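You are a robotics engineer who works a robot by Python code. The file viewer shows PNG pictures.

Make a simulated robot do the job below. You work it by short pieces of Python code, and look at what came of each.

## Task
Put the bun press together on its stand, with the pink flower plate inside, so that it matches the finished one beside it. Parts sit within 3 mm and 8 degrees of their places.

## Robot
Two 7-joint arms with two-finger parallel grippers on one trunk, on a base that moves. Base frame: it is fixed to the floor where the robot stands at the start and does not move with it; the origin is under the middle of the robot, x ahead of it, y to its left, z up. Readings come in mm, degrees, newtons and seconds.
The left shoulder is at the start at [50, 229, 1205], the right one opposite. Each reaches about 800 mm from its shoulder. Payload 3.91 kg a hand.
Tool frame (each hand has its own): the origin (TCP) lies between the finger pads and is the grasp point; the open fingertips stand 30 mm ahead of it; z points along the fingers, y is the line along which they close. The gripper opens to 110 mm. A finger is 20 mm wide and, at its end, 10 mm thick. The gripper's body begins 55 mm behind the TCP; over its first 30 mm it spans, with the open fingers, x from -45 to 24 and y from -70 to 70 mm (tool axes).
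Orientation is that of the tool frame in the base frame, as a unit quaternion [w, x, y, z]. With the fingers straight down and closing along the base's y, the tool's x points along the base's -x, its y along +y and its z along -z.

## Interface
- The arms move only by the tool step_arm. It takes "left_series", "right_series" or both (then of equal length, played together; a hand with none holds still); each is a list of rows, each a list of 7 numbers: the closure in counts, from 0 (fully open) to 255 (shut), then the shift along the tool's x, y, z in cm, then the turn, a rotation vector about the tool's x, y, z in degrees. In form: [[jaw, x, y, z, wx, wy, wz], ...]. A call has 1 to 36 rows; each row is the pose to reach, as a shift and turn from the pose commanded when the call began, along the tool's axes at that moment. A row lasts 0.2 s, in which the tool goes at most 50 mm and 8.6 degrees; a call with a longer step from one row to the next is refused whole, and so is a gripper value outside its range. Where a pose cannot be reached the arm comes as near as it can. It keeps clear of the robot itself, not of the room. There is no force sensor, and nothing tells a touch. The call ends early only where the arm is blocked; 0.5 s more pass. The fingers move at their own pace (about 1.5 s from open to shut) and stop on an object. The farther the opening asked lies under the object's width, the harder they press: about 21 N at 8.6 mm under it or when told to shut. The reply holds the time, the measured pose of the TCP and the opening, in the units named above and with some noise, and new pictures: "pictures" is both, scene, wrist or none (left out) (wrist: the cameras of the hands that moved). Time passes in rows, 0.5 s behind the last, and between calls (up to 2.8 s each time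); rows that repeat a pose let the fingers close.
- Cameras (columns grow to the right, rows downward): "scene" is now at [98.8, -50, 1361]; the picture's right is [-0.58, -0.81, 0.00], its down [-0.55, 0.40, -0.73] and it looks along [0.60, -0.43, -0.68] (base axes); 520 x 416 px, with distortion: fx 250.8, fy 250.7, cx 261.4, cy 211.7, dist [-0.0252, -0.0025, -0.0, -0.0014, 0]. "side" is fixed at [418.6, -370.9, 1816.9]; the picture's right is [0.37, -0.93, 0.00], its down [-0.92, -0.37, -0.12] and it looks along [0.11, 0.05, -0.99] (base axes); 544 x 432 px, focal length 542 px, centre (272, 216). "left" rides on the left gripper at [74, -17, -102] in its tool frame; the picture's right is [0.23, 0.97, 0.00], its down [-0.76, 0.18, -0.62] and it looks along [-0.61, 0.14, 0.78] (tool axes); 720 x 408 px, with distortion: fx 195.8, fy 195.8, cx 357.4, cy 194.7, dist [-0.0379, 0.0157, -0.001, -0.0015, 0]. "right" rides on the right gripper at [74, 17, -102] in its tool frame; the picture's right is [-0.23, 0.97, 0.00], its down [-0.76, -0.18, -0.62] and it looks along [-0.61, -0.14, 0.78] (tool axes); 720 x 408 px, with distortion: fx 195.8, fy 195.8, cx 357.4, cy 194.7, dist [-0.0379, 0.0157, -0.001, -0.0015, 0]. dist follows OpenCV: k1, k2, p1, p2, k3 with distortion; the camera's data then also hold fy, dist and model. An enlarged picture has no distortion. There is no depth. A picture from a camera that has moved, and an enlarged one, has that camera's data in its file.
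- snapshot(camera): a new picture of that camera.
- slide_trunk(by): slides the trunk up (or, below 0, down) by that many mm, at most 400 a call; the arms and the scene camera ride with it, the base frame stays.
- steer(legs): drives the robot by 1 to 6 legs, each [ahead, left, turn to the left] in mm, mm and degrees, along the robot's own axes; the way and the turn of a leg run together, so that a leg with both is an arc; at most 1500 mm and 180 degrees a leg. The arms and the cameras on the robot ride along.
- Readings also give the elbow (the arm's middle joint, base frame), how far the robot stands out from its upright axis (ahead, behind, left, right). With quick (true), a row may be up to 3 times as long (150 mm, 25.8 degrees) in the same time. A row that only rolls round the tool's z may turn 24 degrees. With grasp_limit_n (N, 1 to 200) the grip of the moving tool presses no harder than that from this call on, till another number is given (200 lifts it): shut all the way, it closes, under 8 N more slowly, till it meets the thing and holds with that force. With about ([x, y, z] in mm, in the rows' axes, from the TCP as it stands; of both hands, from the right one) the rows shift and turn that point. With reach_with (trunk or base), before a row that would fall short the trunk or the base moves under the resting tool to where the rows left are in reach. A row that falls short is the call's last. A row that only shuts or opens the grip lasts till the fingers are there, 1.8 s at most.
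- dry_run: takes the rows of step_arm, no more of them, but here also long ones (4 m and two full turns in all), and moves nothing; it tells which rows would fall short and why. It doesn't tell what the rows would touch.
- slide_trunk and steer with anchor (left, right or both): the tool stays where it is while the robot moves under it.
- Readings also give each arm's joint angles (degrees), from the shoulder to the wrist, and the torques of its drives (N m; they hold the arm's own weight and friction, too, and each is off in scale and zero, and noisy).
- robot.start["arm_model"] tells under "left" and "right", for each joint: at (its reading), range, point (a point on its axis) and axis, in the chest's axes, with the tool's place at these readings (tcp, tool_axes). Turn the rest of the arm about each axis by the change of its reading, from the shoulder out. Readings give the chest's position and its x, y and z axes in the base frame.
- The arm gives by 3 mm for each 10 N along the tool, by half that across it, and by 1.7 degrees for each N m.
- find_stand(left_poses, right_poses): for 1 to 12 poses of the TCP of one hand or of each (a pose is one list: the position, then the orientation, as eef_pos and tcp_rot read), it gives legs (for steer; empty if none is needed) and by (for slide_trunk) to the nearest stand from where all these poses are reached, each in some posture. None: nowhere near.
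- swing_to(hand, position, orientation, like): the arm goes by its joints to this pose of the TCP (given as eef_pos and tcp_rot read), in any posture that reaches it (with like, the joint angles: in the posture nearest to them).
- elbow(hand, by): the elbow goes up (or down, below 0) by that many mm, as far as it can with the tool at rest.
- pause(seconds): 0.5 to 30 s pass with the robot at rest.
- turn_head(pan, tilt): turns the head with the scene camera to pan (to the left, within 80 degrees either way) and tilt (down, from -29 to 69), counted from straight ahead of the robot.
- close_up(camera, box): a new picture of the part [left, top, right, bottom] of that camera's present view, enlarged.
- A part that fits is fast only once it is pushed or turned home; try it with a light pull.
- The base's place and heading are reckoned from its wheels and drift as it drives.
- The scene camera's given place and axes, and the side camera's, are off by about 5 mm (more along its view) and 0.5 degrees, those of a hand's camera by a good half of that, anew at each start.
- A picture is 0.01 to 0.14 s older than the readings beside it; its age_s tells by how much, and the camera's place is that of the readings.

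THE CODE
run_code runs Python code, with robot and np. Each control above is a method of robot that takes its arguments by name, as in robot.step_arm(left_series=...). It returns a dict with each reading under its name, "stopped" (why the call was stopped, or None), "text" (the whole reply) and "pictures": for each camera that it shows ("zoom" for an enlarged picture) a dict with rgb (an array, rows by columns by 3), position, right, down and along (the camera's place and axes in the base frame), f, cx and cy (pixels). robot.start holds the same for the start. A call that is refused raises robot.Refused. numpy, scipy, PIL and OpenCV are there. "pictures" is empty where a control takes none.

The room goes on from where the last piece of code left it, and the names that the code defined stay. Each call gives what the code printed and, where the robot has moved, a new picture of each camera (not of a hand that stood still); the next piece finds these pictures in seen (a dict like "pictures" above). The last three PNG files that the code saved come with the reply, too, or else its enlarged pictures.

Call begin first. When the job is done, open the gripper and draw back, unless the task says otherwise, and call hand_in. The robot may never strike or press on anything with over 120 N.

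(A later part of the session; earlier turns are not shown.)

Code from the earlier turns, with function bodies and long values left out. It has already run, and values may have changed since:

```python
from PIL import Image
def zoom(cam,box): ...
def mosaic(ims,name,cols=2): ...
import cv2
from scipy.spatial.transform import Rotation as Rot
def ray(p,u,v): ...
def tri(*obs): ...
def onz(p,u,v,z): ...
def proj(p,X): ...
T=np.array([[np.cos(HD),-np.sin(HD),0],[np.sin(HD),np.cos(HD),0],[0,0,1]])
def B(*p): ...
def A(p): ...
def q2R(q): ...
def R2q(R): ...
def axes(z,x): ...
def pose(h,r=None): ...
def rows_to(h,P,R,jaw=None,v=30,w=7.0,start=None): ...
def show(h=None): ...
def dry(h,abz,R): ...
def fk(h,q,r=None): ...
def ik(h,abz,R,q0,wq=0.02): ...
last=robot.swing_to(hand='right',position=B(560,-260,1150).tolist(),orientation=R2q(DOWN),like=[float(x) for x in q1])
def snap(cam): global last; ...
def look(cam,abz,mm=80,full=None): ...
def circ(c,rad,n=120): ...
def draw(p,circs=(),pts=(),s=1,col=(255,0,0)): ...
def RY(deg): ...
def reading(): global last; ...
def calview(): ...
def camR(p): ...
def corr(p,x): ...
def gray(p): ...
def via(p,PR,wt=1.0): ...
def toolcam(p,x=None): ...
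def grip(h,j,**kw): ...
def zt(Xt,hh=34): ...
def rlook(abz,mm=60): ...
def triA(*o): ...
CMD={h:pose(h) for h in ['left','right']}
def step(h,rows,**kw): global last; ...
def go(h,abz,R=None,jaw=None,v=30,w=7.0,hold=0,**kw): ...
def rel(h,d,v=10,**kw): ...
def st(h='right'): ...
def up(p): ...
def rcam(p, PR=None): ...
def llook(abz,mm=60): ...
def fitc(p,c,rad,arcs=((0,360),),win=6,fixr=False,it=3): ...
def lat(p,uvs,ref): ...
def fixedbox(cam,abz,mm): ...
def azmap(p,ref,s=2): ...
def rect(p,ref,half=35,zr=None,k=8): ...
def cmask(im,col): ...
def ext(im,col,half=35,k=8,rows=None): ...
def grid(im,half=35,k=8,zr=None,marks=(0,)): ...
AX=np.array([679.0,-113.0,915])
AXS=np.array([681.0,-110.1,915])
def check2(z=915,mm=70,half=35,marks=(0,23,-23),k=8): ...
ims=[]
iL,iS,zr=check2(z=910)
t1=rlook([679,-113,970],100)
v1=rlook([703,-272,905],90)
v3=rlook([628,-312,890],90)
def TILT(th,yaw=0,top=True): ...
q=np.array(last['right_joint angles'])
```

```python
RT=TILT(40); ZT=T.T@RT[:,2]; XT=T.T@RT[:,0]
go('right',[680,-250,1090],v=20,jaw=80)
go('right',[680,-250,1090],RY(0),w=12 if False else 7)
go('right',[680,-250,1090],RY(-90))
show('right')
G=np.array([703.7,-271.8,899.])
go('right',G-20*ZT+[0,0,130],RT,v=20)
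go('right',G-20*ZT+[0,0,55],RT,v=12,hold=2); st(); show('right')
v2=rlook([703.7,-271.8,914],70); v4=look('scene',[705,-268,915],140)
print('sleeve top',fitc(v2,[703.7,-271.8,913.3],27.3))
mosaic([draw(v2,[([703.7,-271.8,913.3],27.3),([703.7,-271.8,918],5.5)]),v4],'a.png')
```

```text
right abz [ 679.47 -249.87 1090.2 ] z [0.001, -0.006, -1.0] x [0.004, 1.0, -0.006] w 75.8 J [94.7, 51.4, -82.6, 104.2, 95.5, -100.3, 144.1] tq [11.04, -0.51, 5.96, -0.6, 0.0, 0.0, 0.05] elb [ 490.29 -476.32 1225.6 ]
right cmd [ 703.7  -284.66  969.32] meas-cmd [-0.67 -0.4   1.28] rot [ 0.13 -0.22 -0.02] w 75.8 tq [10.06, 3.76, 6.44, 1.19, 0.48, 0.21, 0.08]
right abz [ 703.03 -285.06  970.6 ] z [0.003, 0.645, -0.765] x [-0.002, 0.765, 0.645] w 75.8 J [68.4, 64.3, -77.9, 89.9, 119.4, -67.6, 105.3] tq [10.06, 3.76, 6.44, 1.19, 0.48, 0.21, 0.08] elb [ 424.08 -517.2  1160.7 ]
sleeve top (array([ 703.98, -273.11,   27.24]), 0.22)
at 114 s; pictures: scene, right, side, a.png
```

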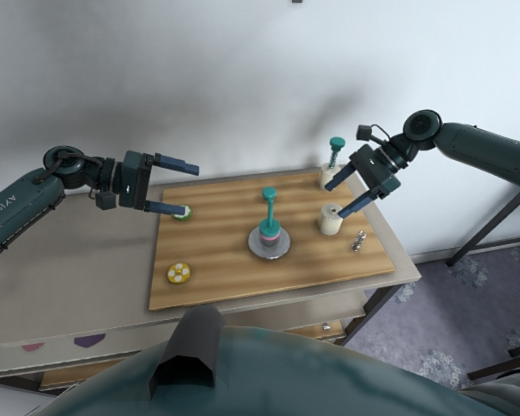

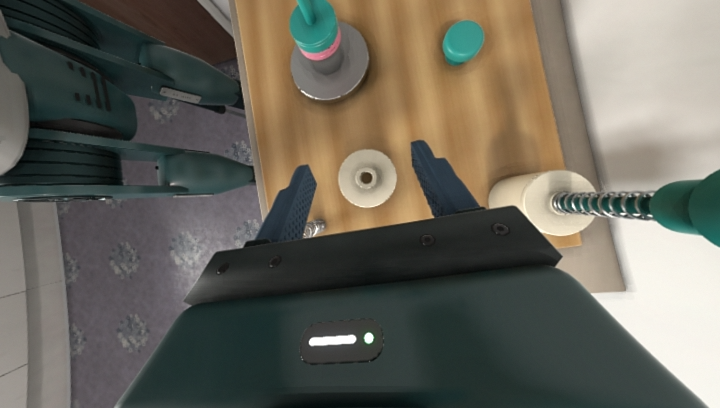

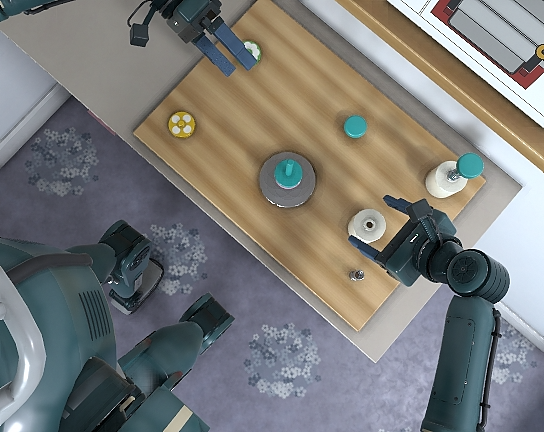

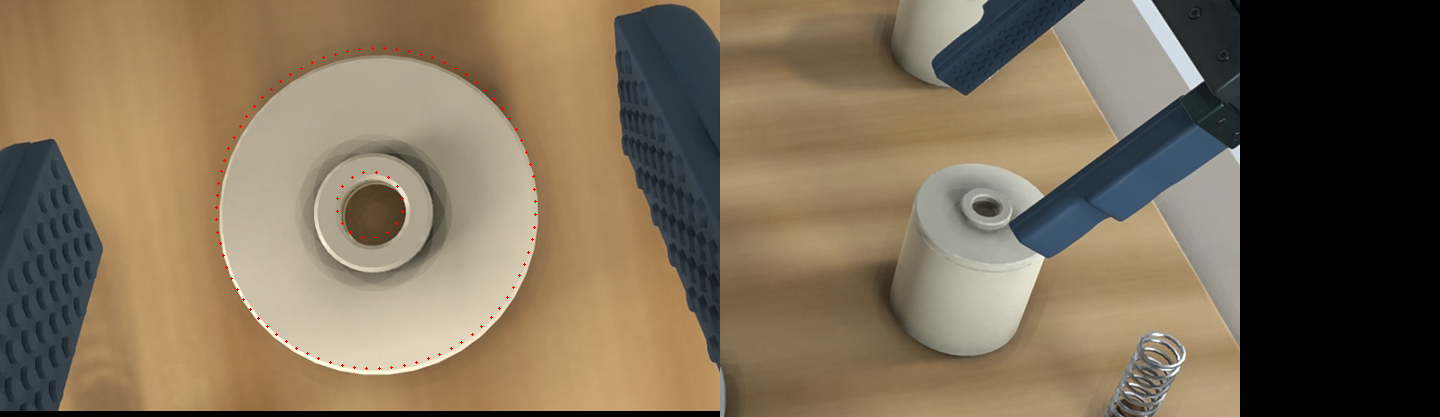

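```python
G=np.array([704.0,-272.7,899.])
go('right',G-20*ZT+[0,0,15],RT,v=8,hold=2); st()
c1=look('scene',[670,-310,915],160); c2=look('side',[670,-310,915],200); c3=llook([660,-300,915],130)
mosaic([c1,c2,np.rot90(c3['rgb'],-1)],'a.png',3)
```

```text
right cmd [ 704.   -285.56  929.32] meas-cmd [-0.75 -1.97  0.48] rot [-0.03 -0.2  -0.18] w 75.8 tq [11.55, 3.44, 6.19, 0.89, 0.64, 0.07, -0.01]
at 116 s; pictures: scene, right, side, a.png
```

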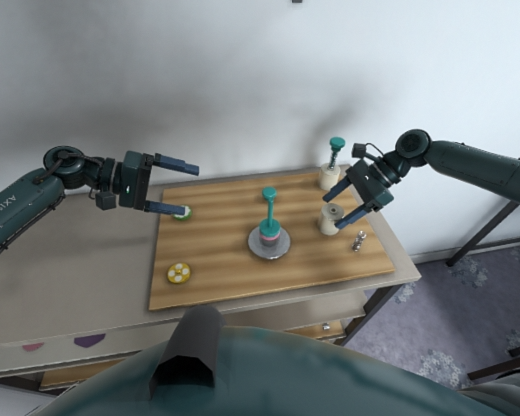

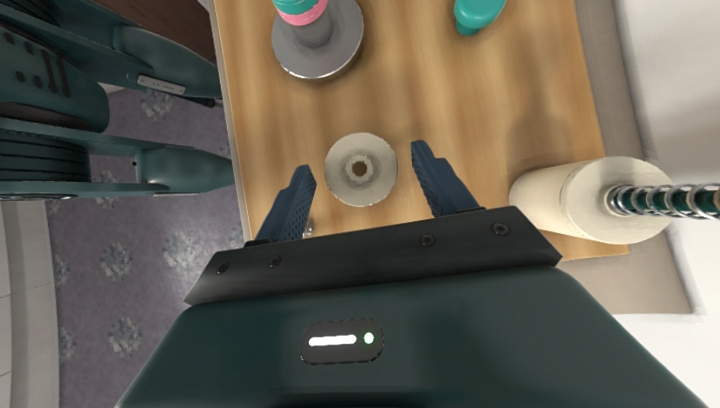

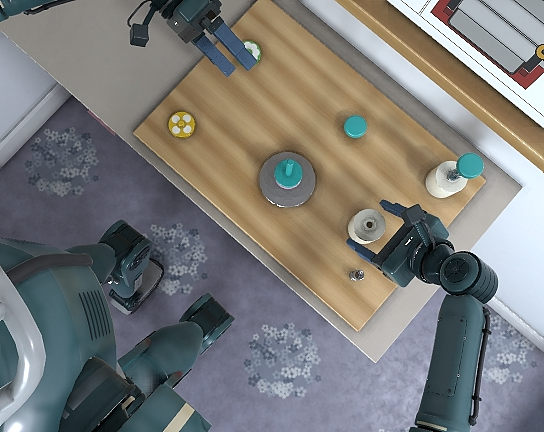

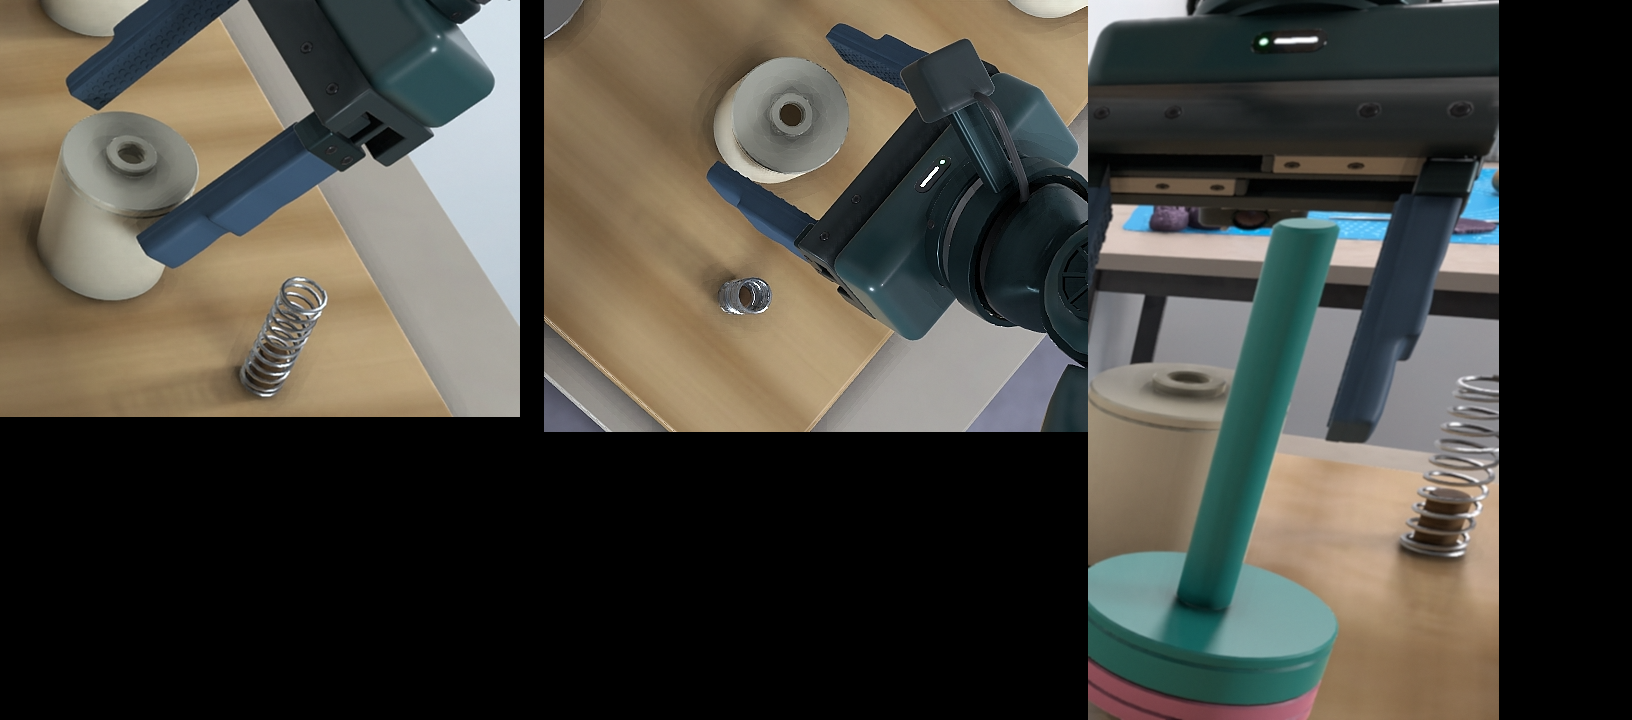

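```python
go('right',G-20*ZT,RT,v=5,hold=2); st()
d1=rlook([704,-272.7,914],70); print('before',fitc(d1,[704,-272.7,913.3],27.3))
grip('right',165); reading(); st()
d2=rlook([704,-272.7,914],70); print('gripped',fitc(d2,[704,-272.7,913.3],27.3))
rel('right',[0,0,30],v=6,hold=1)
d3=rlook([704,-272.7,944],70); print('lifted',fitc(d3,[704,-272.7,943.3],27.3)); d4=look('scene',[705,-268,915],140)
mosaic([d1,d2,d3,d4],'a.png')
```

```text
right cmd [ 704.   -285.56  914.32] meas-cmd [-1.42 -1.57  1.58] rot [-0.03 -0.2  -0.18] w 75.8 tq [10.85, 4.11, 5.7, 1.31, 0.57, 0.09, 0.05]
before (array([ 703.82, -271.66,   27.09]), 0.25)
right cmd [ 704.   -285.56  914.32] meas-cmd [-1.45 -1.47  1.58] rot [-0.03 -0.2  -0.18] w 54.1 tq [10.65, 4.37, 5.98, 1.4, 0.55, 0.11, 0.05]
gripped (array([ 703.94, -271.82,   27.07]), 0.24)
lifted (array([ 703.93, -271.83,   27.06]), 0.23)
at 120 s; pictures: scene, right, side, a.png
```

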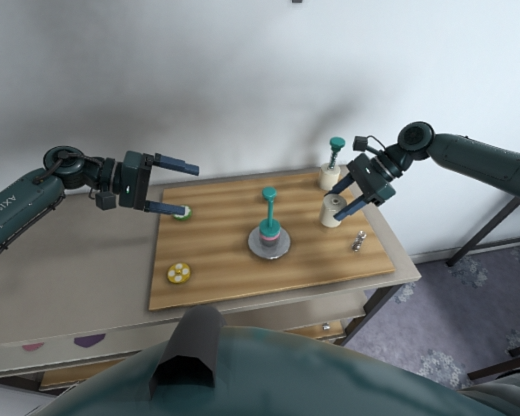

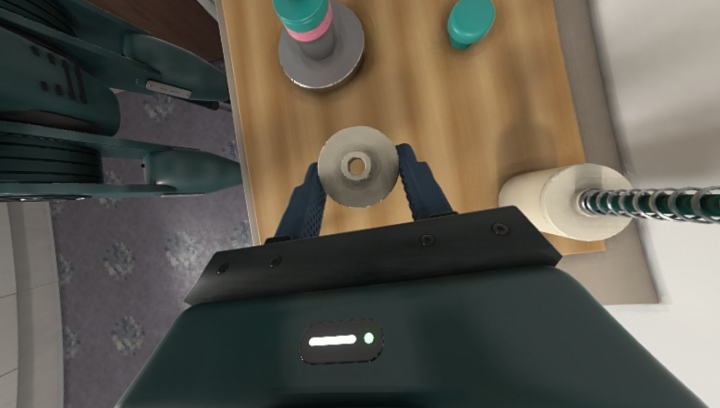

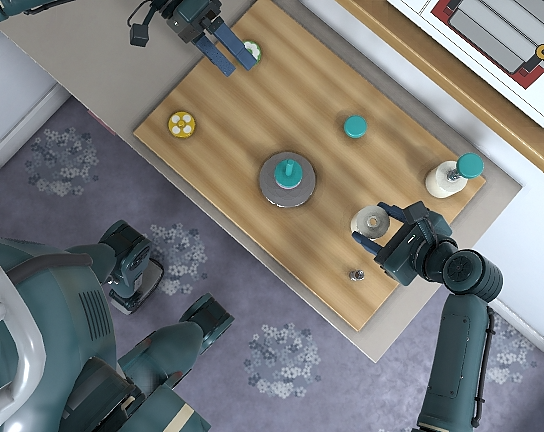

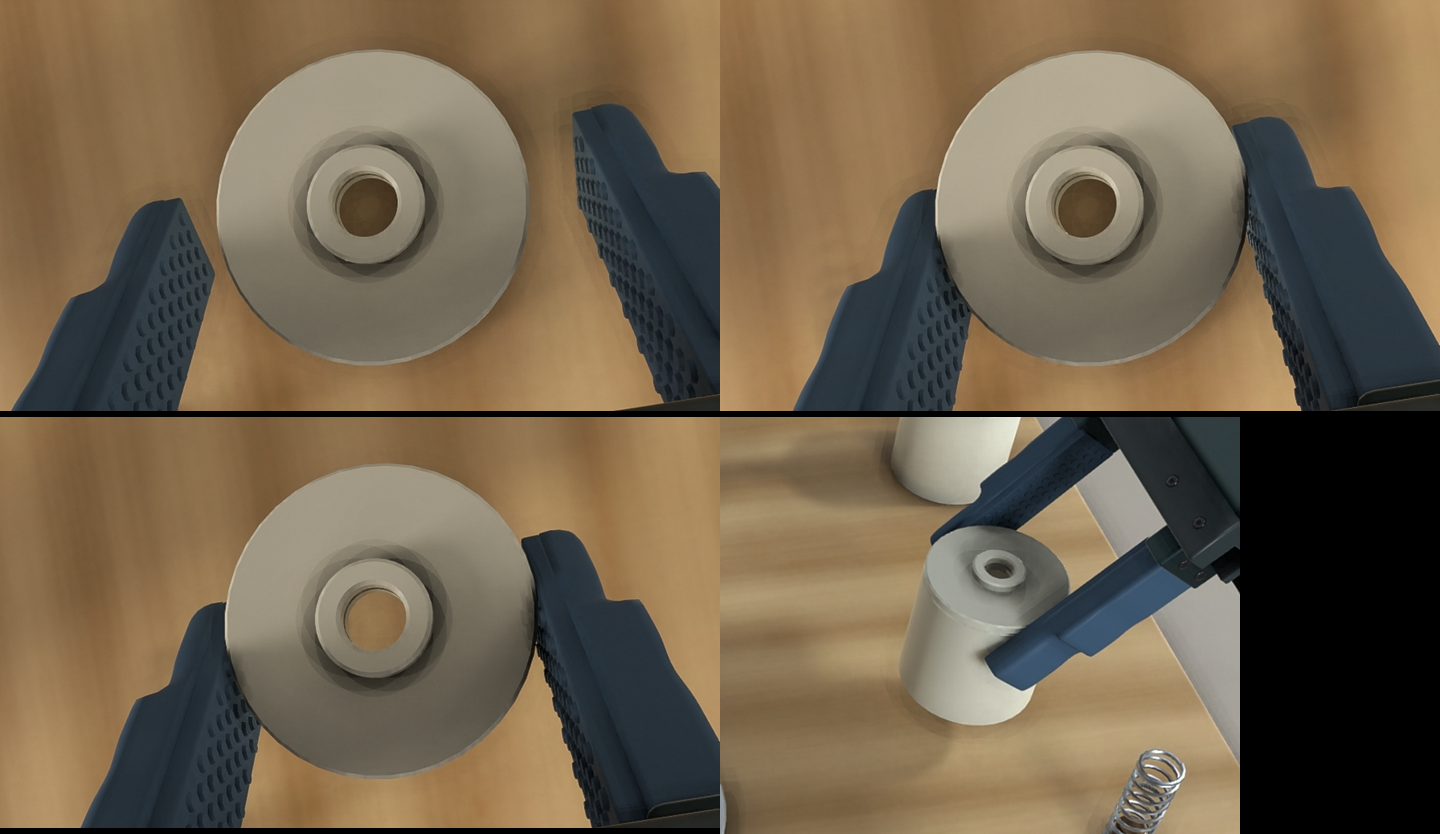

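```python
def goG(g,**kw): return go('right',np.array(g,float)-20*ZT,RT,**kw)
goG([704,-272.7,1065],v=15)
goG([679.3,-114.3,1065],v=15,hold=2); st()
def check2(z=915,mm=70,half=35,k=8,dz=35):
    zr=(z-dz,z+dz)
    pL=llook([AX[0],AX[1],z],mm); pS=look('scene',[AXS[0],AXS[1],z],mm)
    iL,nL=rect(pL,AX,half,zr,k); iS,nS=rect(pS,AXS,half,zr,k)
    return iL,iS,zr
iL,iS,zr=check2(z=1025,mm=110,half=40,k=6,dz=60)
e1=rlook([679.3,-113.5,1080],50)
mosaic([grid(i,40,6,zr,(0,27,-27)) for i in (iL,iS)]+[e1],'a.png',3)
```

```text
right cmd [ 679.3  -127.16 1080.32] meas-cmd [-0.18 -0.99 -0.22] rot [-0.03 -0.2  -0.18] w 54.1 tq [11.25, 1.23, 6.47, 0.43, 0.51, 0.58, -0.03]
at 125 s; pictures: scene, right, side
```

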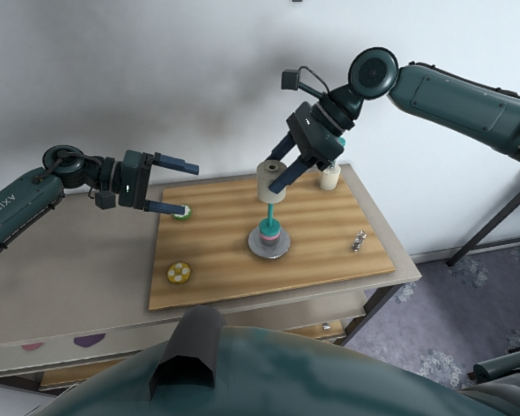

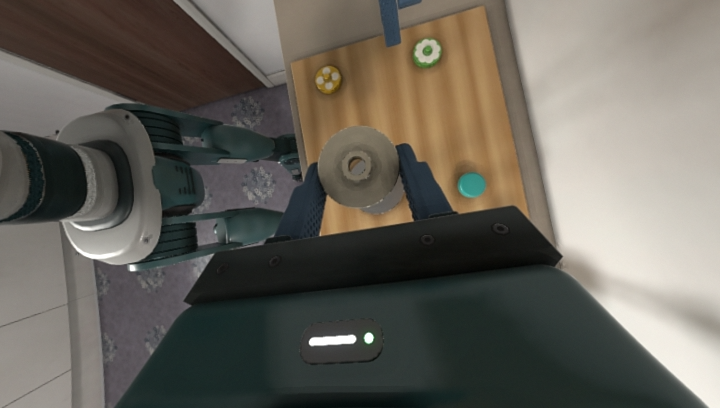

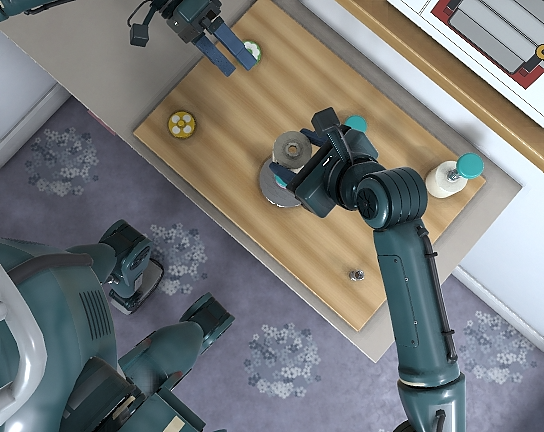

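```python
mosaic([grid(i,40,6,zr,(0,27,-27)) for i in (iL,iS)]+[e1],'c1.png',3)
import os; print(os.listdir('.')[-5:], os.path.getsize('c1.png'))
```

```text
['.shown', 'printed.txt', 'c1.png', 'pics', 'b.png'] 845117
at 125 s; pictures: none, as the robot has not moved
```

View /workdir/runs/start0/c1.png

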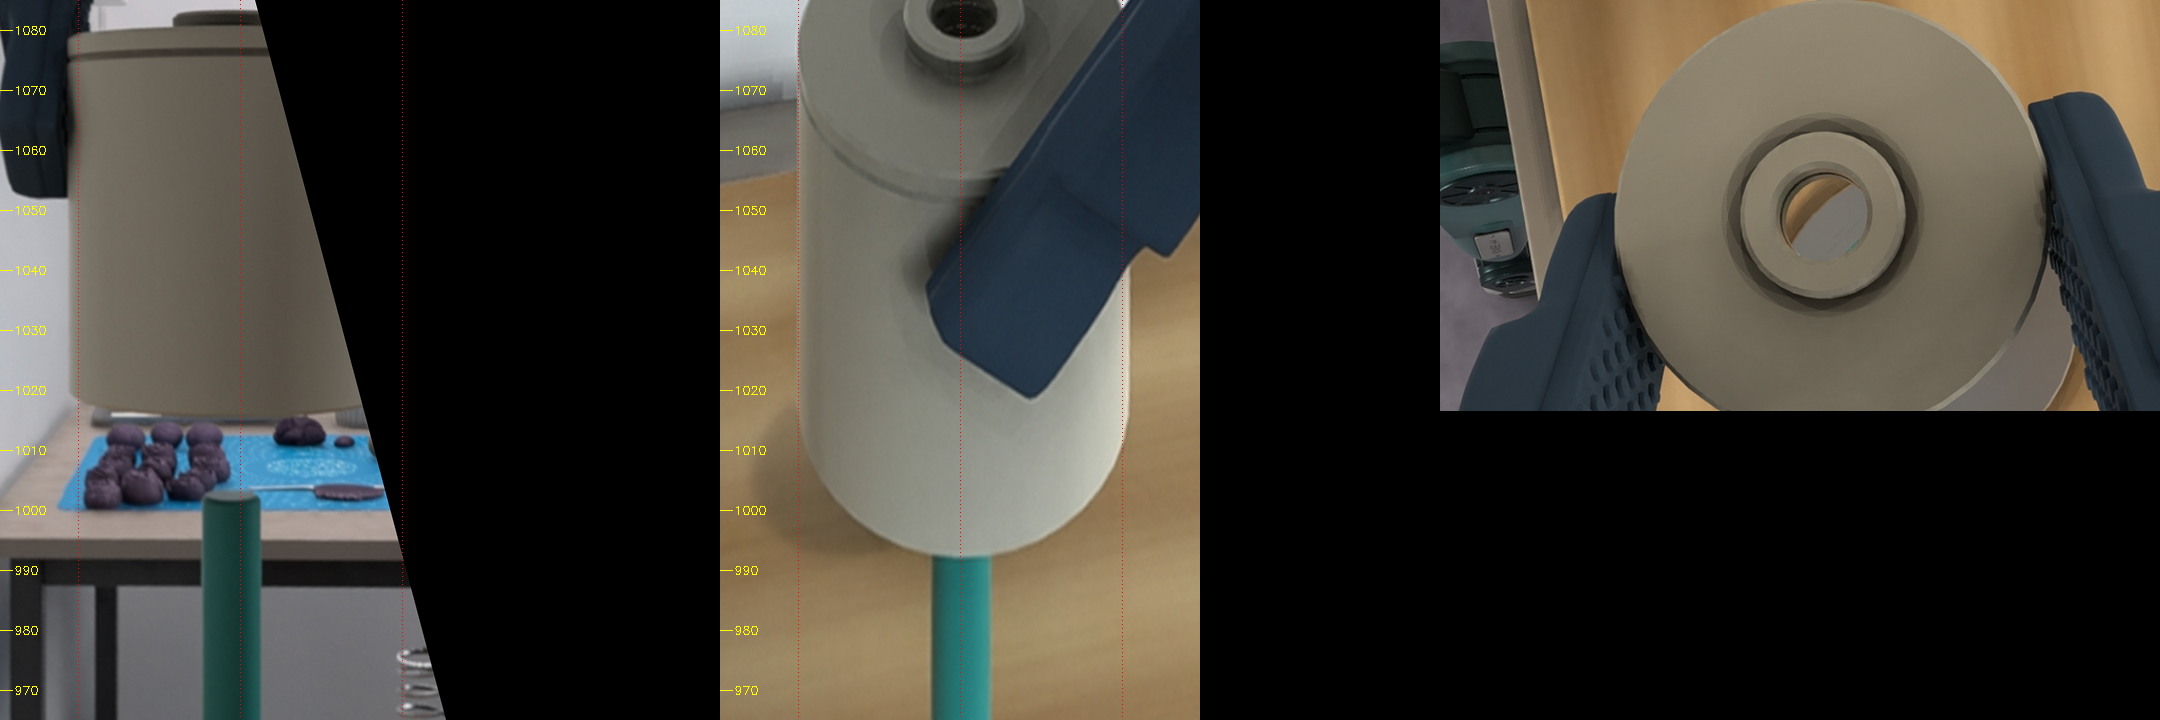

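```python
CMD['left']=pose('left')
rel('left',[-35,0,0],v=15,hold=1); st('left')
goG([679.4,-113.9,998],v=8,hold=2); st()
iL,iS,zr=check2(z=965,mm=110,half=40,k=6,dz=60)
e1=rlook([679.3,-113.5,1012],40)
mosaic([grid(i,40,6,zr,(0,27,-27)) for i in (iL,iS)],'a.png',2)
Image.fromarray(cv2.resize(e1['rgb'],None,fx=2,fy=2,interpolation=cv2.INTER_CUBIC)).save('b.png')
```

```text
left cmd [708.78  71.76 999.9 ] meas-cmd [ 0.89 -0.93 -1.6 ] rot [0. 0. 0.] w 110.3 tq [12.85, 2.07, 6.26, 2.39, 0.71, -0.22, 0.03]
right cmd [ 679.4  -126.76 1013.32] meas-cmd [-0.67 -0.57  0.28] rot [-0.03 -0.2  -0.18] w 54.1 tq [11.44, 0.59, 6.56, 0.69, 0.38, 0.52, 0.0]
at 129 s; pictures: scene, right, left, side, a.png, b.png
```

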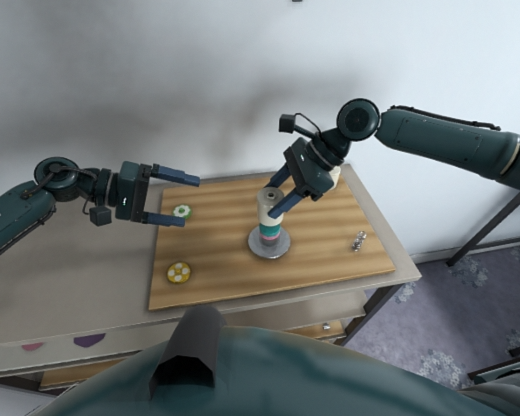

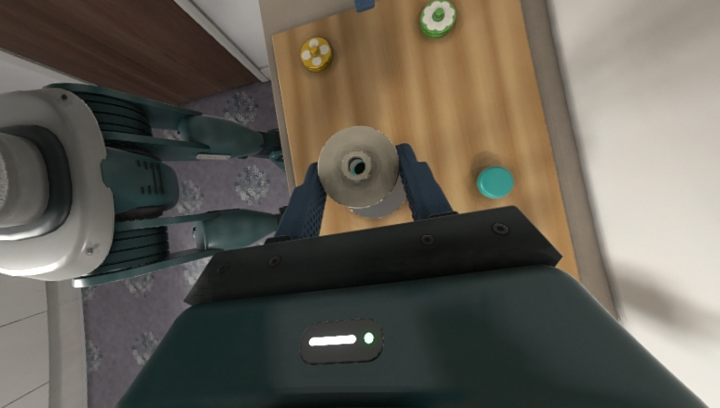

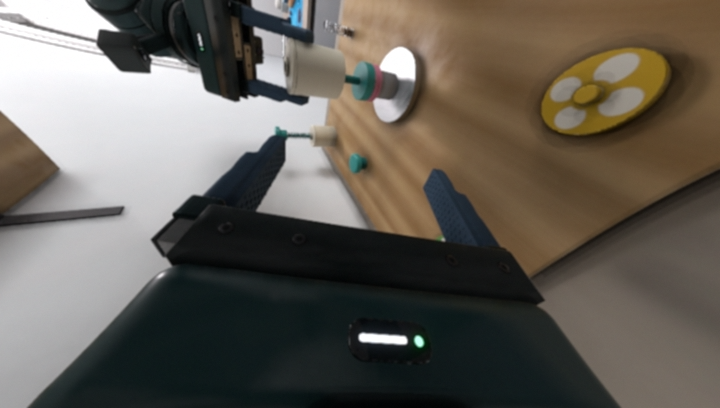

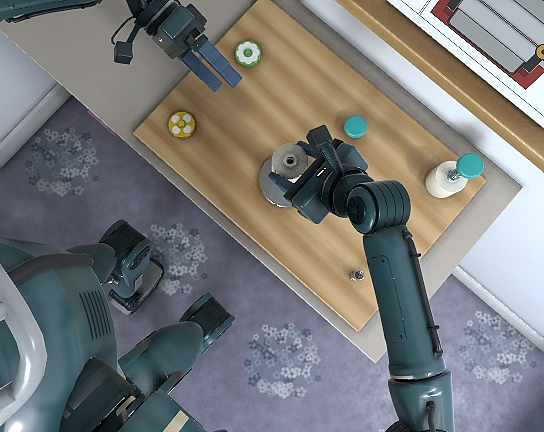

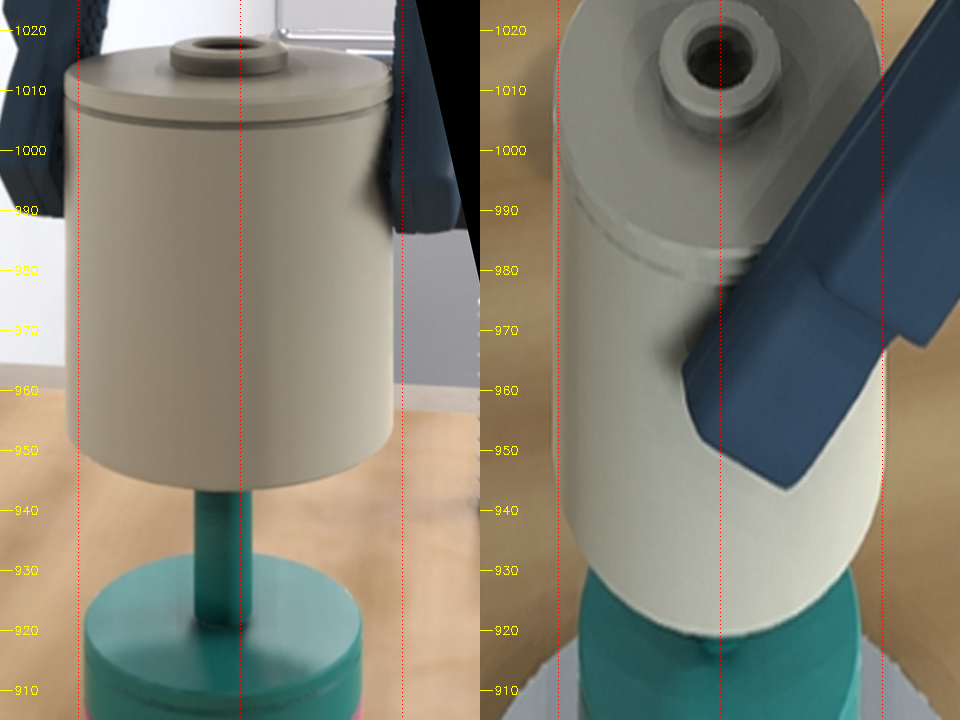

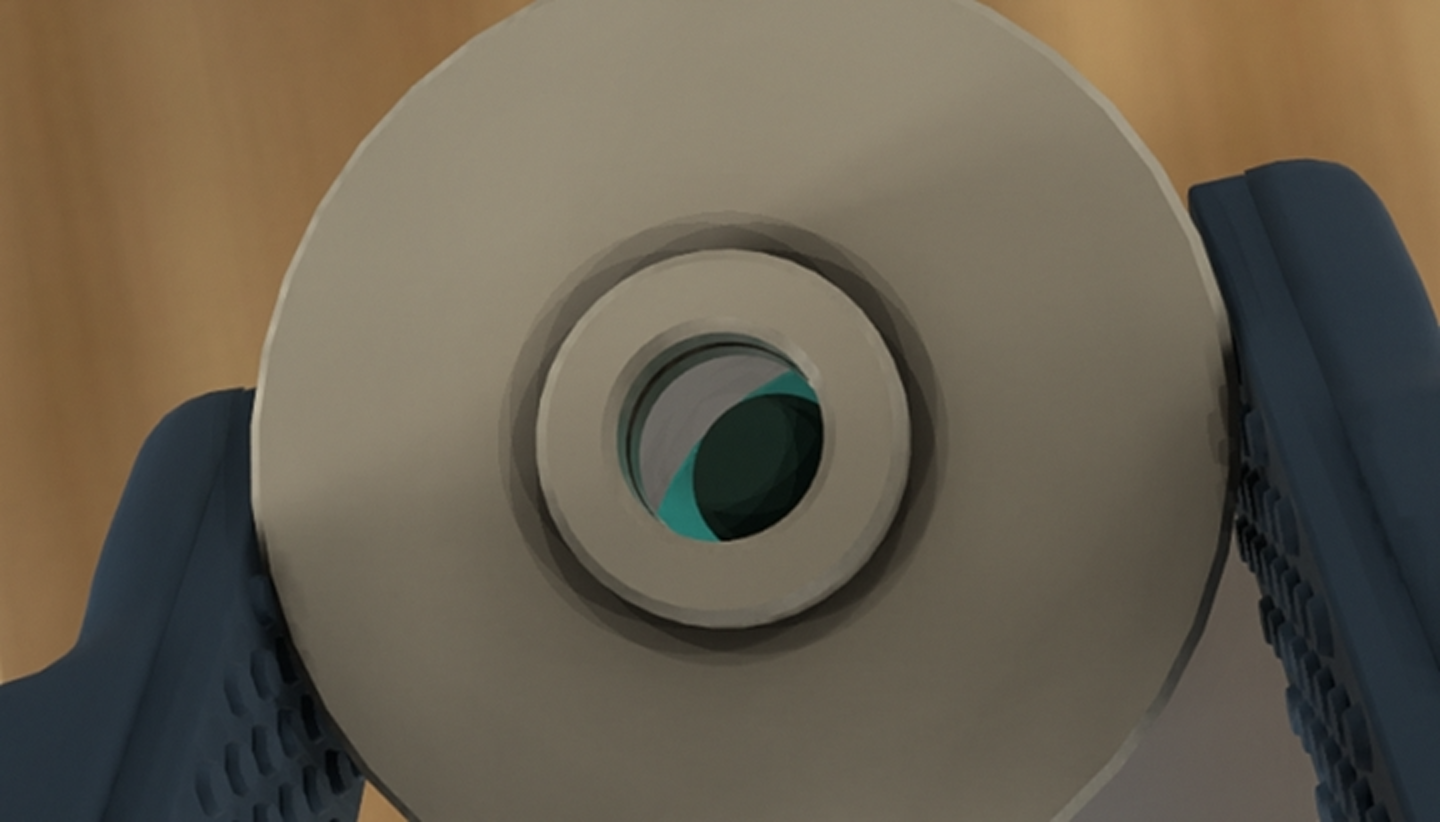

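```python
print('hole',A(onz(e1,723/2,437/2,1016.8)),'tip',A(onz(e1,777/2,477/2,1001.7)))
goG([680.3,-114.1,994],v=2,hold=2); st()
iL,iS,zr=check2(z=965,mm=110,half=40,k=6,dz=60)
e1=rlook([679.3,-113.5,1008],40)
mosaic([grid(i,40,6,zr,(0,27,-27)) for i in (iL,iS)],'a.png',2)
Image.fromarray(cv2.resize(e1['rgb'],None,fx=2,fy=2,interpolation=cv2.INTER_CUBIC)).save('b.png')
```

```text
hole [ 679.55 -113.23 1016.8 ] tip [ 680.46 -113.38 1001.7 ]
right cmd [ 680.3  -126.96 1009.32] meas-cmd [-0.87 -0.55  0.48] rot [ 0.03 -0.11 -0.15] w 54.1 tq [11.48, 0.87, 6.25, 1.15, 0.43, 0.55, 0.07]
at 130 s; pictures: scene, right, side, a.png, b.png
```

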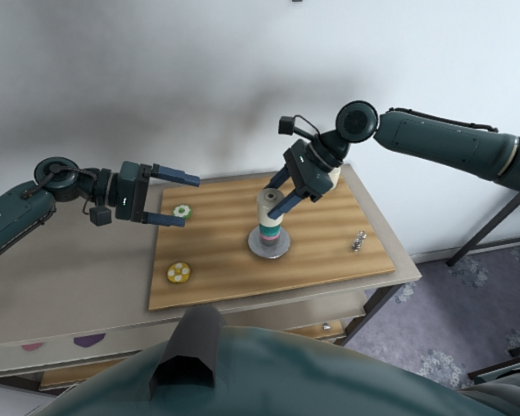

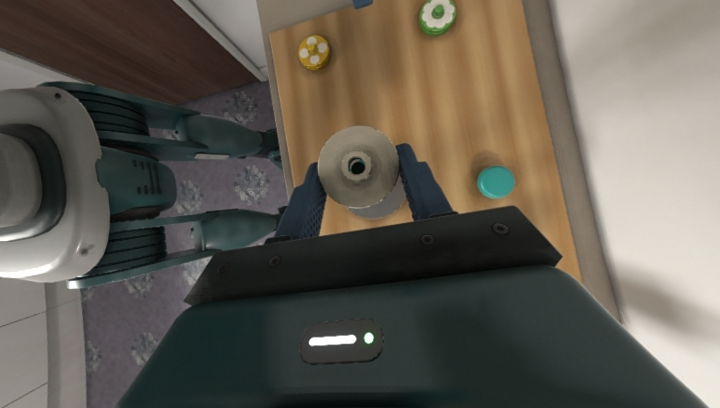

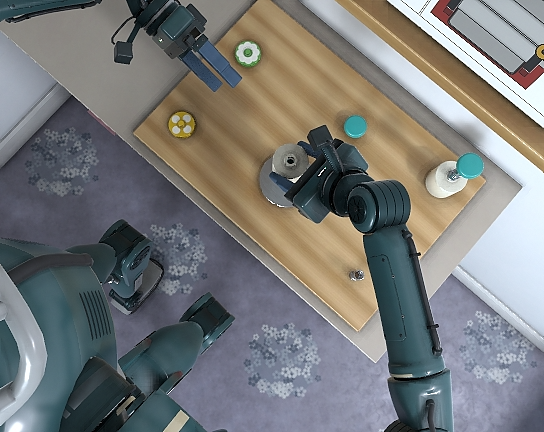

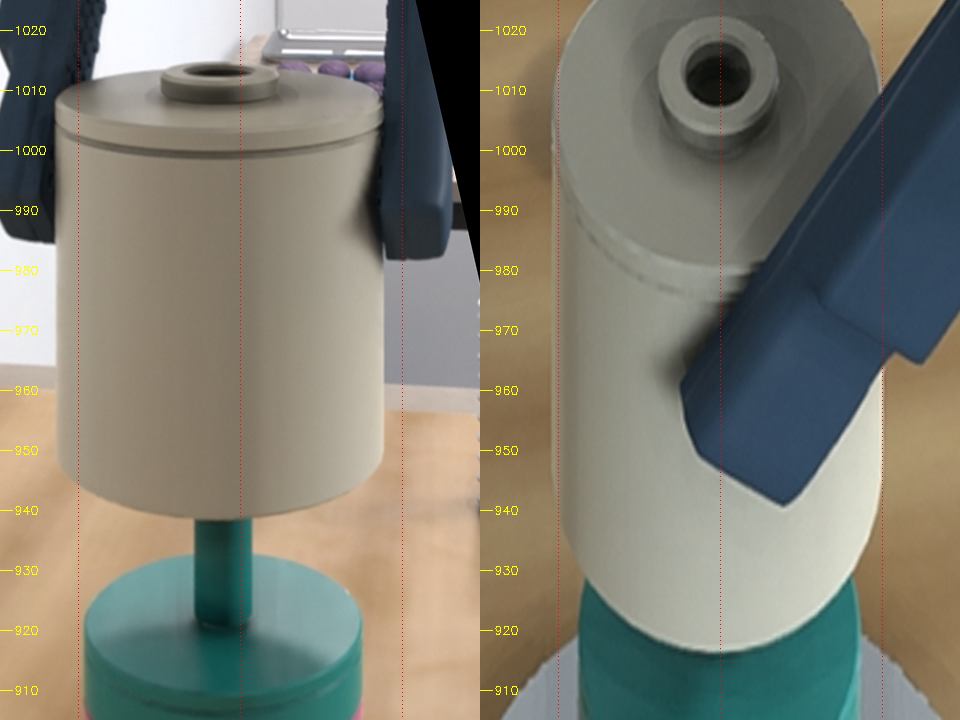

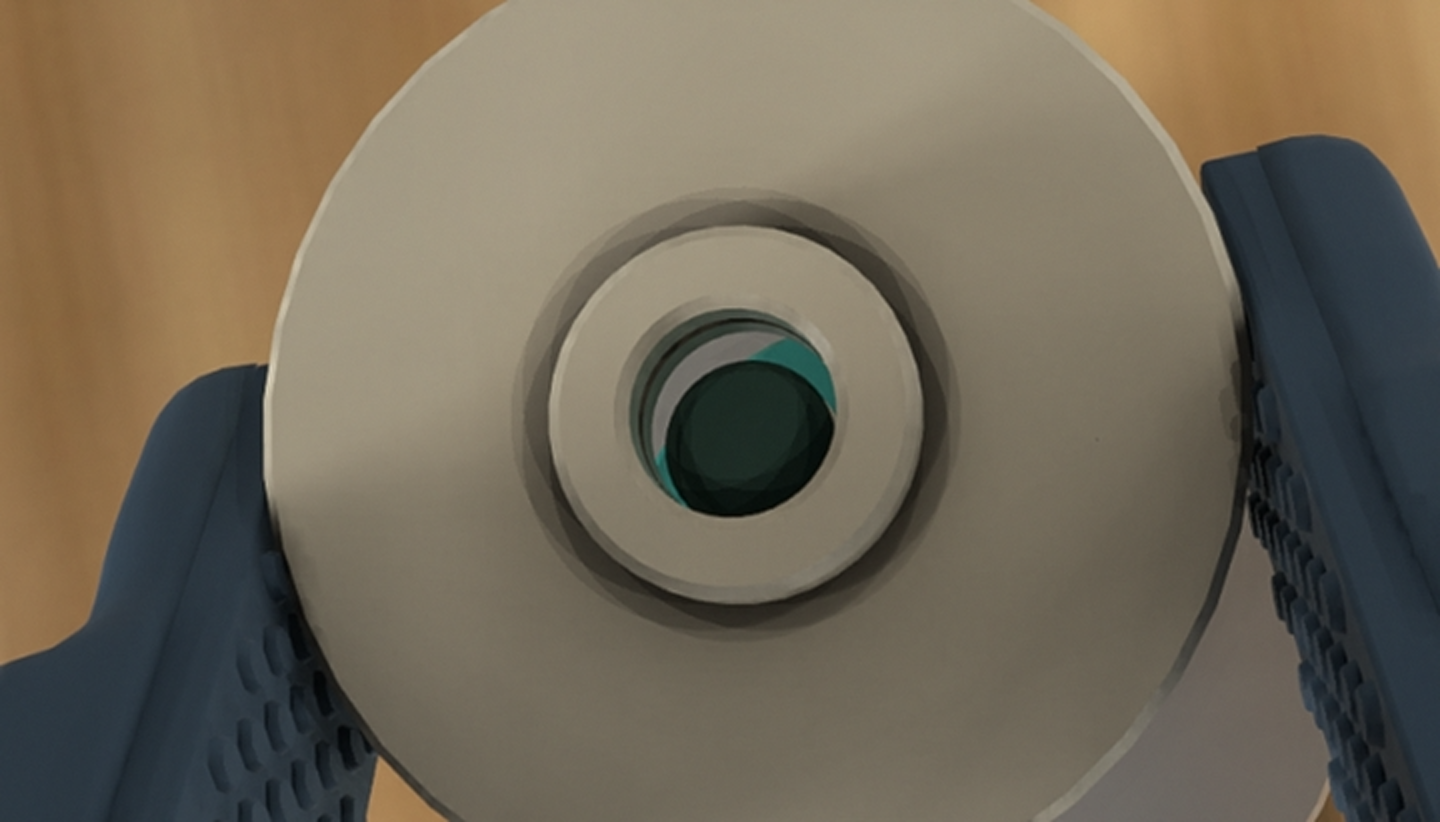

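```python
goG([679.9,-114.3,992],v=1,hold=1)
goG([679.9,-114.3,983],v=1.5,hold=2); st()
e0=rlook([679.3,-113.5,998],40)
goG([679.9,-114.3,969],v=2,hold=2); st()
iL,iS,zr=check2(z=950,mm=110,half=40,k=6,dz=60)
e1=rlook([679.3,-113.5,984],40)
mosaic([grid(i,40,6,zr,(0,27,-27)) for i in (iL,iS)],'a.png',2)
mosaic([e0,e1],'b.png')
```

```text
right cmd [ 679.9  -127.16  998.32] meas-cmd [-0.25 -0.69  1.48] rot [-0.03 -0.2  -0.18] w 54.1 tq [11.38, 2.2, 6.62, 1.11, 0.43, 0.53, 0.03]
right cmd [ 679.9  -127.16  984.32] meas-cmd [-0.41 -2.66  0.38] rot [ 0.03 -0.11 -0.15] w 54.1 tq [11.24, 1.28, 6.61, 1.5, 0.43, 0.48, 0.06]
at 134 s; pictures: scene, right, side, a.png, b.png
```

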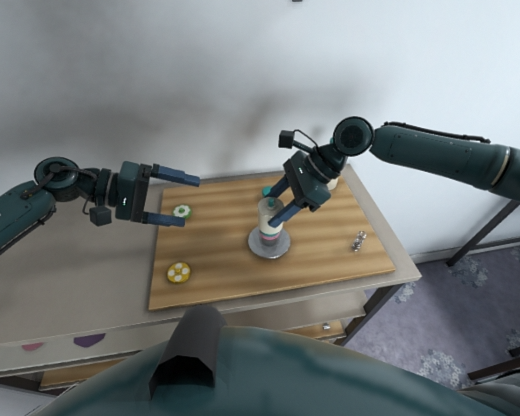

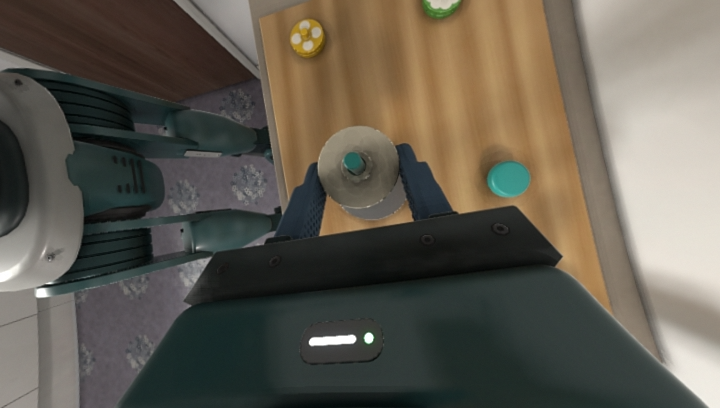

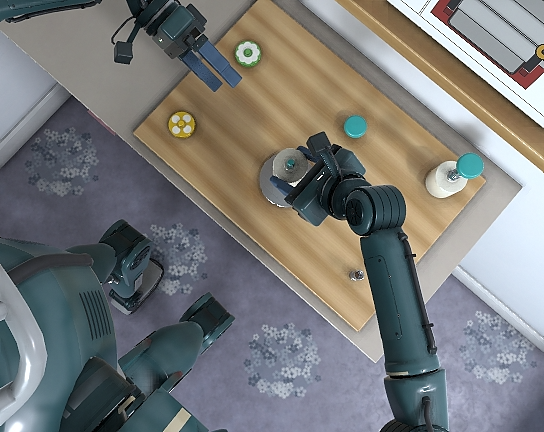

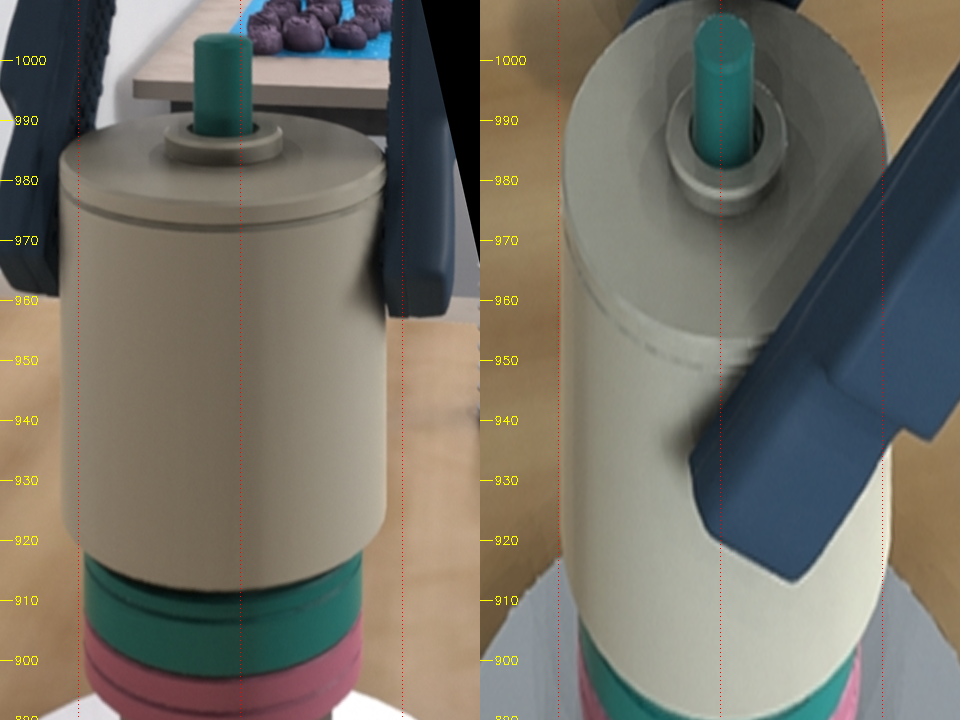

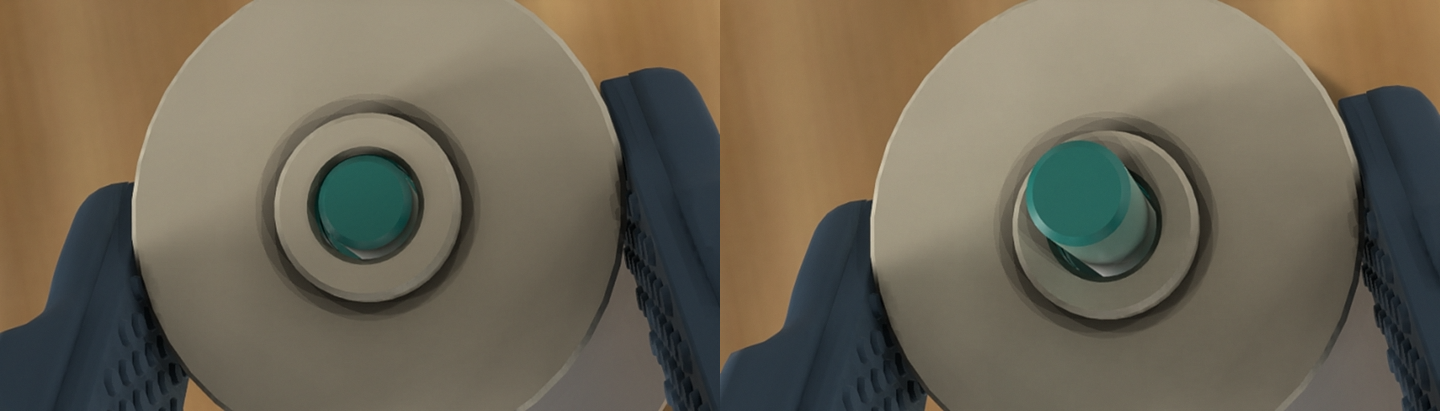

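```python
goG([679.9,-113.6,967],v=1,hold=1)
ims=[]
for z in [955,935,916]:
    goG([679.9,-113.5,z],v=2.5,hold=2); st()
    iL,iS,zr=check2(z=935,mm=140,half=55,k=4,dz=80)
    ims+=[grid(i,55,4,zr,(0,27,-27)) for i in (iL,iS)]
mosaic(ims,'a.png',4)
```

```text
right cmd [ 679.9  -126.36  970.32] meas-cmd [-0.32 -0.67  0.48] rot [-0.03 -0.2  -0.18] w 54.1 tq [11.78, 1.45, 6.22, 1.43, 0.43, 0.5, 0.08]
right cmd [ 679.9  -126.36  950.32] meas-cmd [ 1.09 -1.98  0.88] rot [-0.03 -0.2  -0.18] w 54.1 tq [10.93, 1.06, 6.26, 1.58, 0.36, 0.6, 0.0]
right cmd [ 679.9  -126.36  931.32] meas-cmd [ 0.85 -0.69  0.58] rot [-0.03 -0.2  -0.18] w 54.1 tq [11.75, 1.73, 6.38, 1.73, 0.41, 0.47, 0.04]
at 141 s; pictures: scene, right, side, a.png
```

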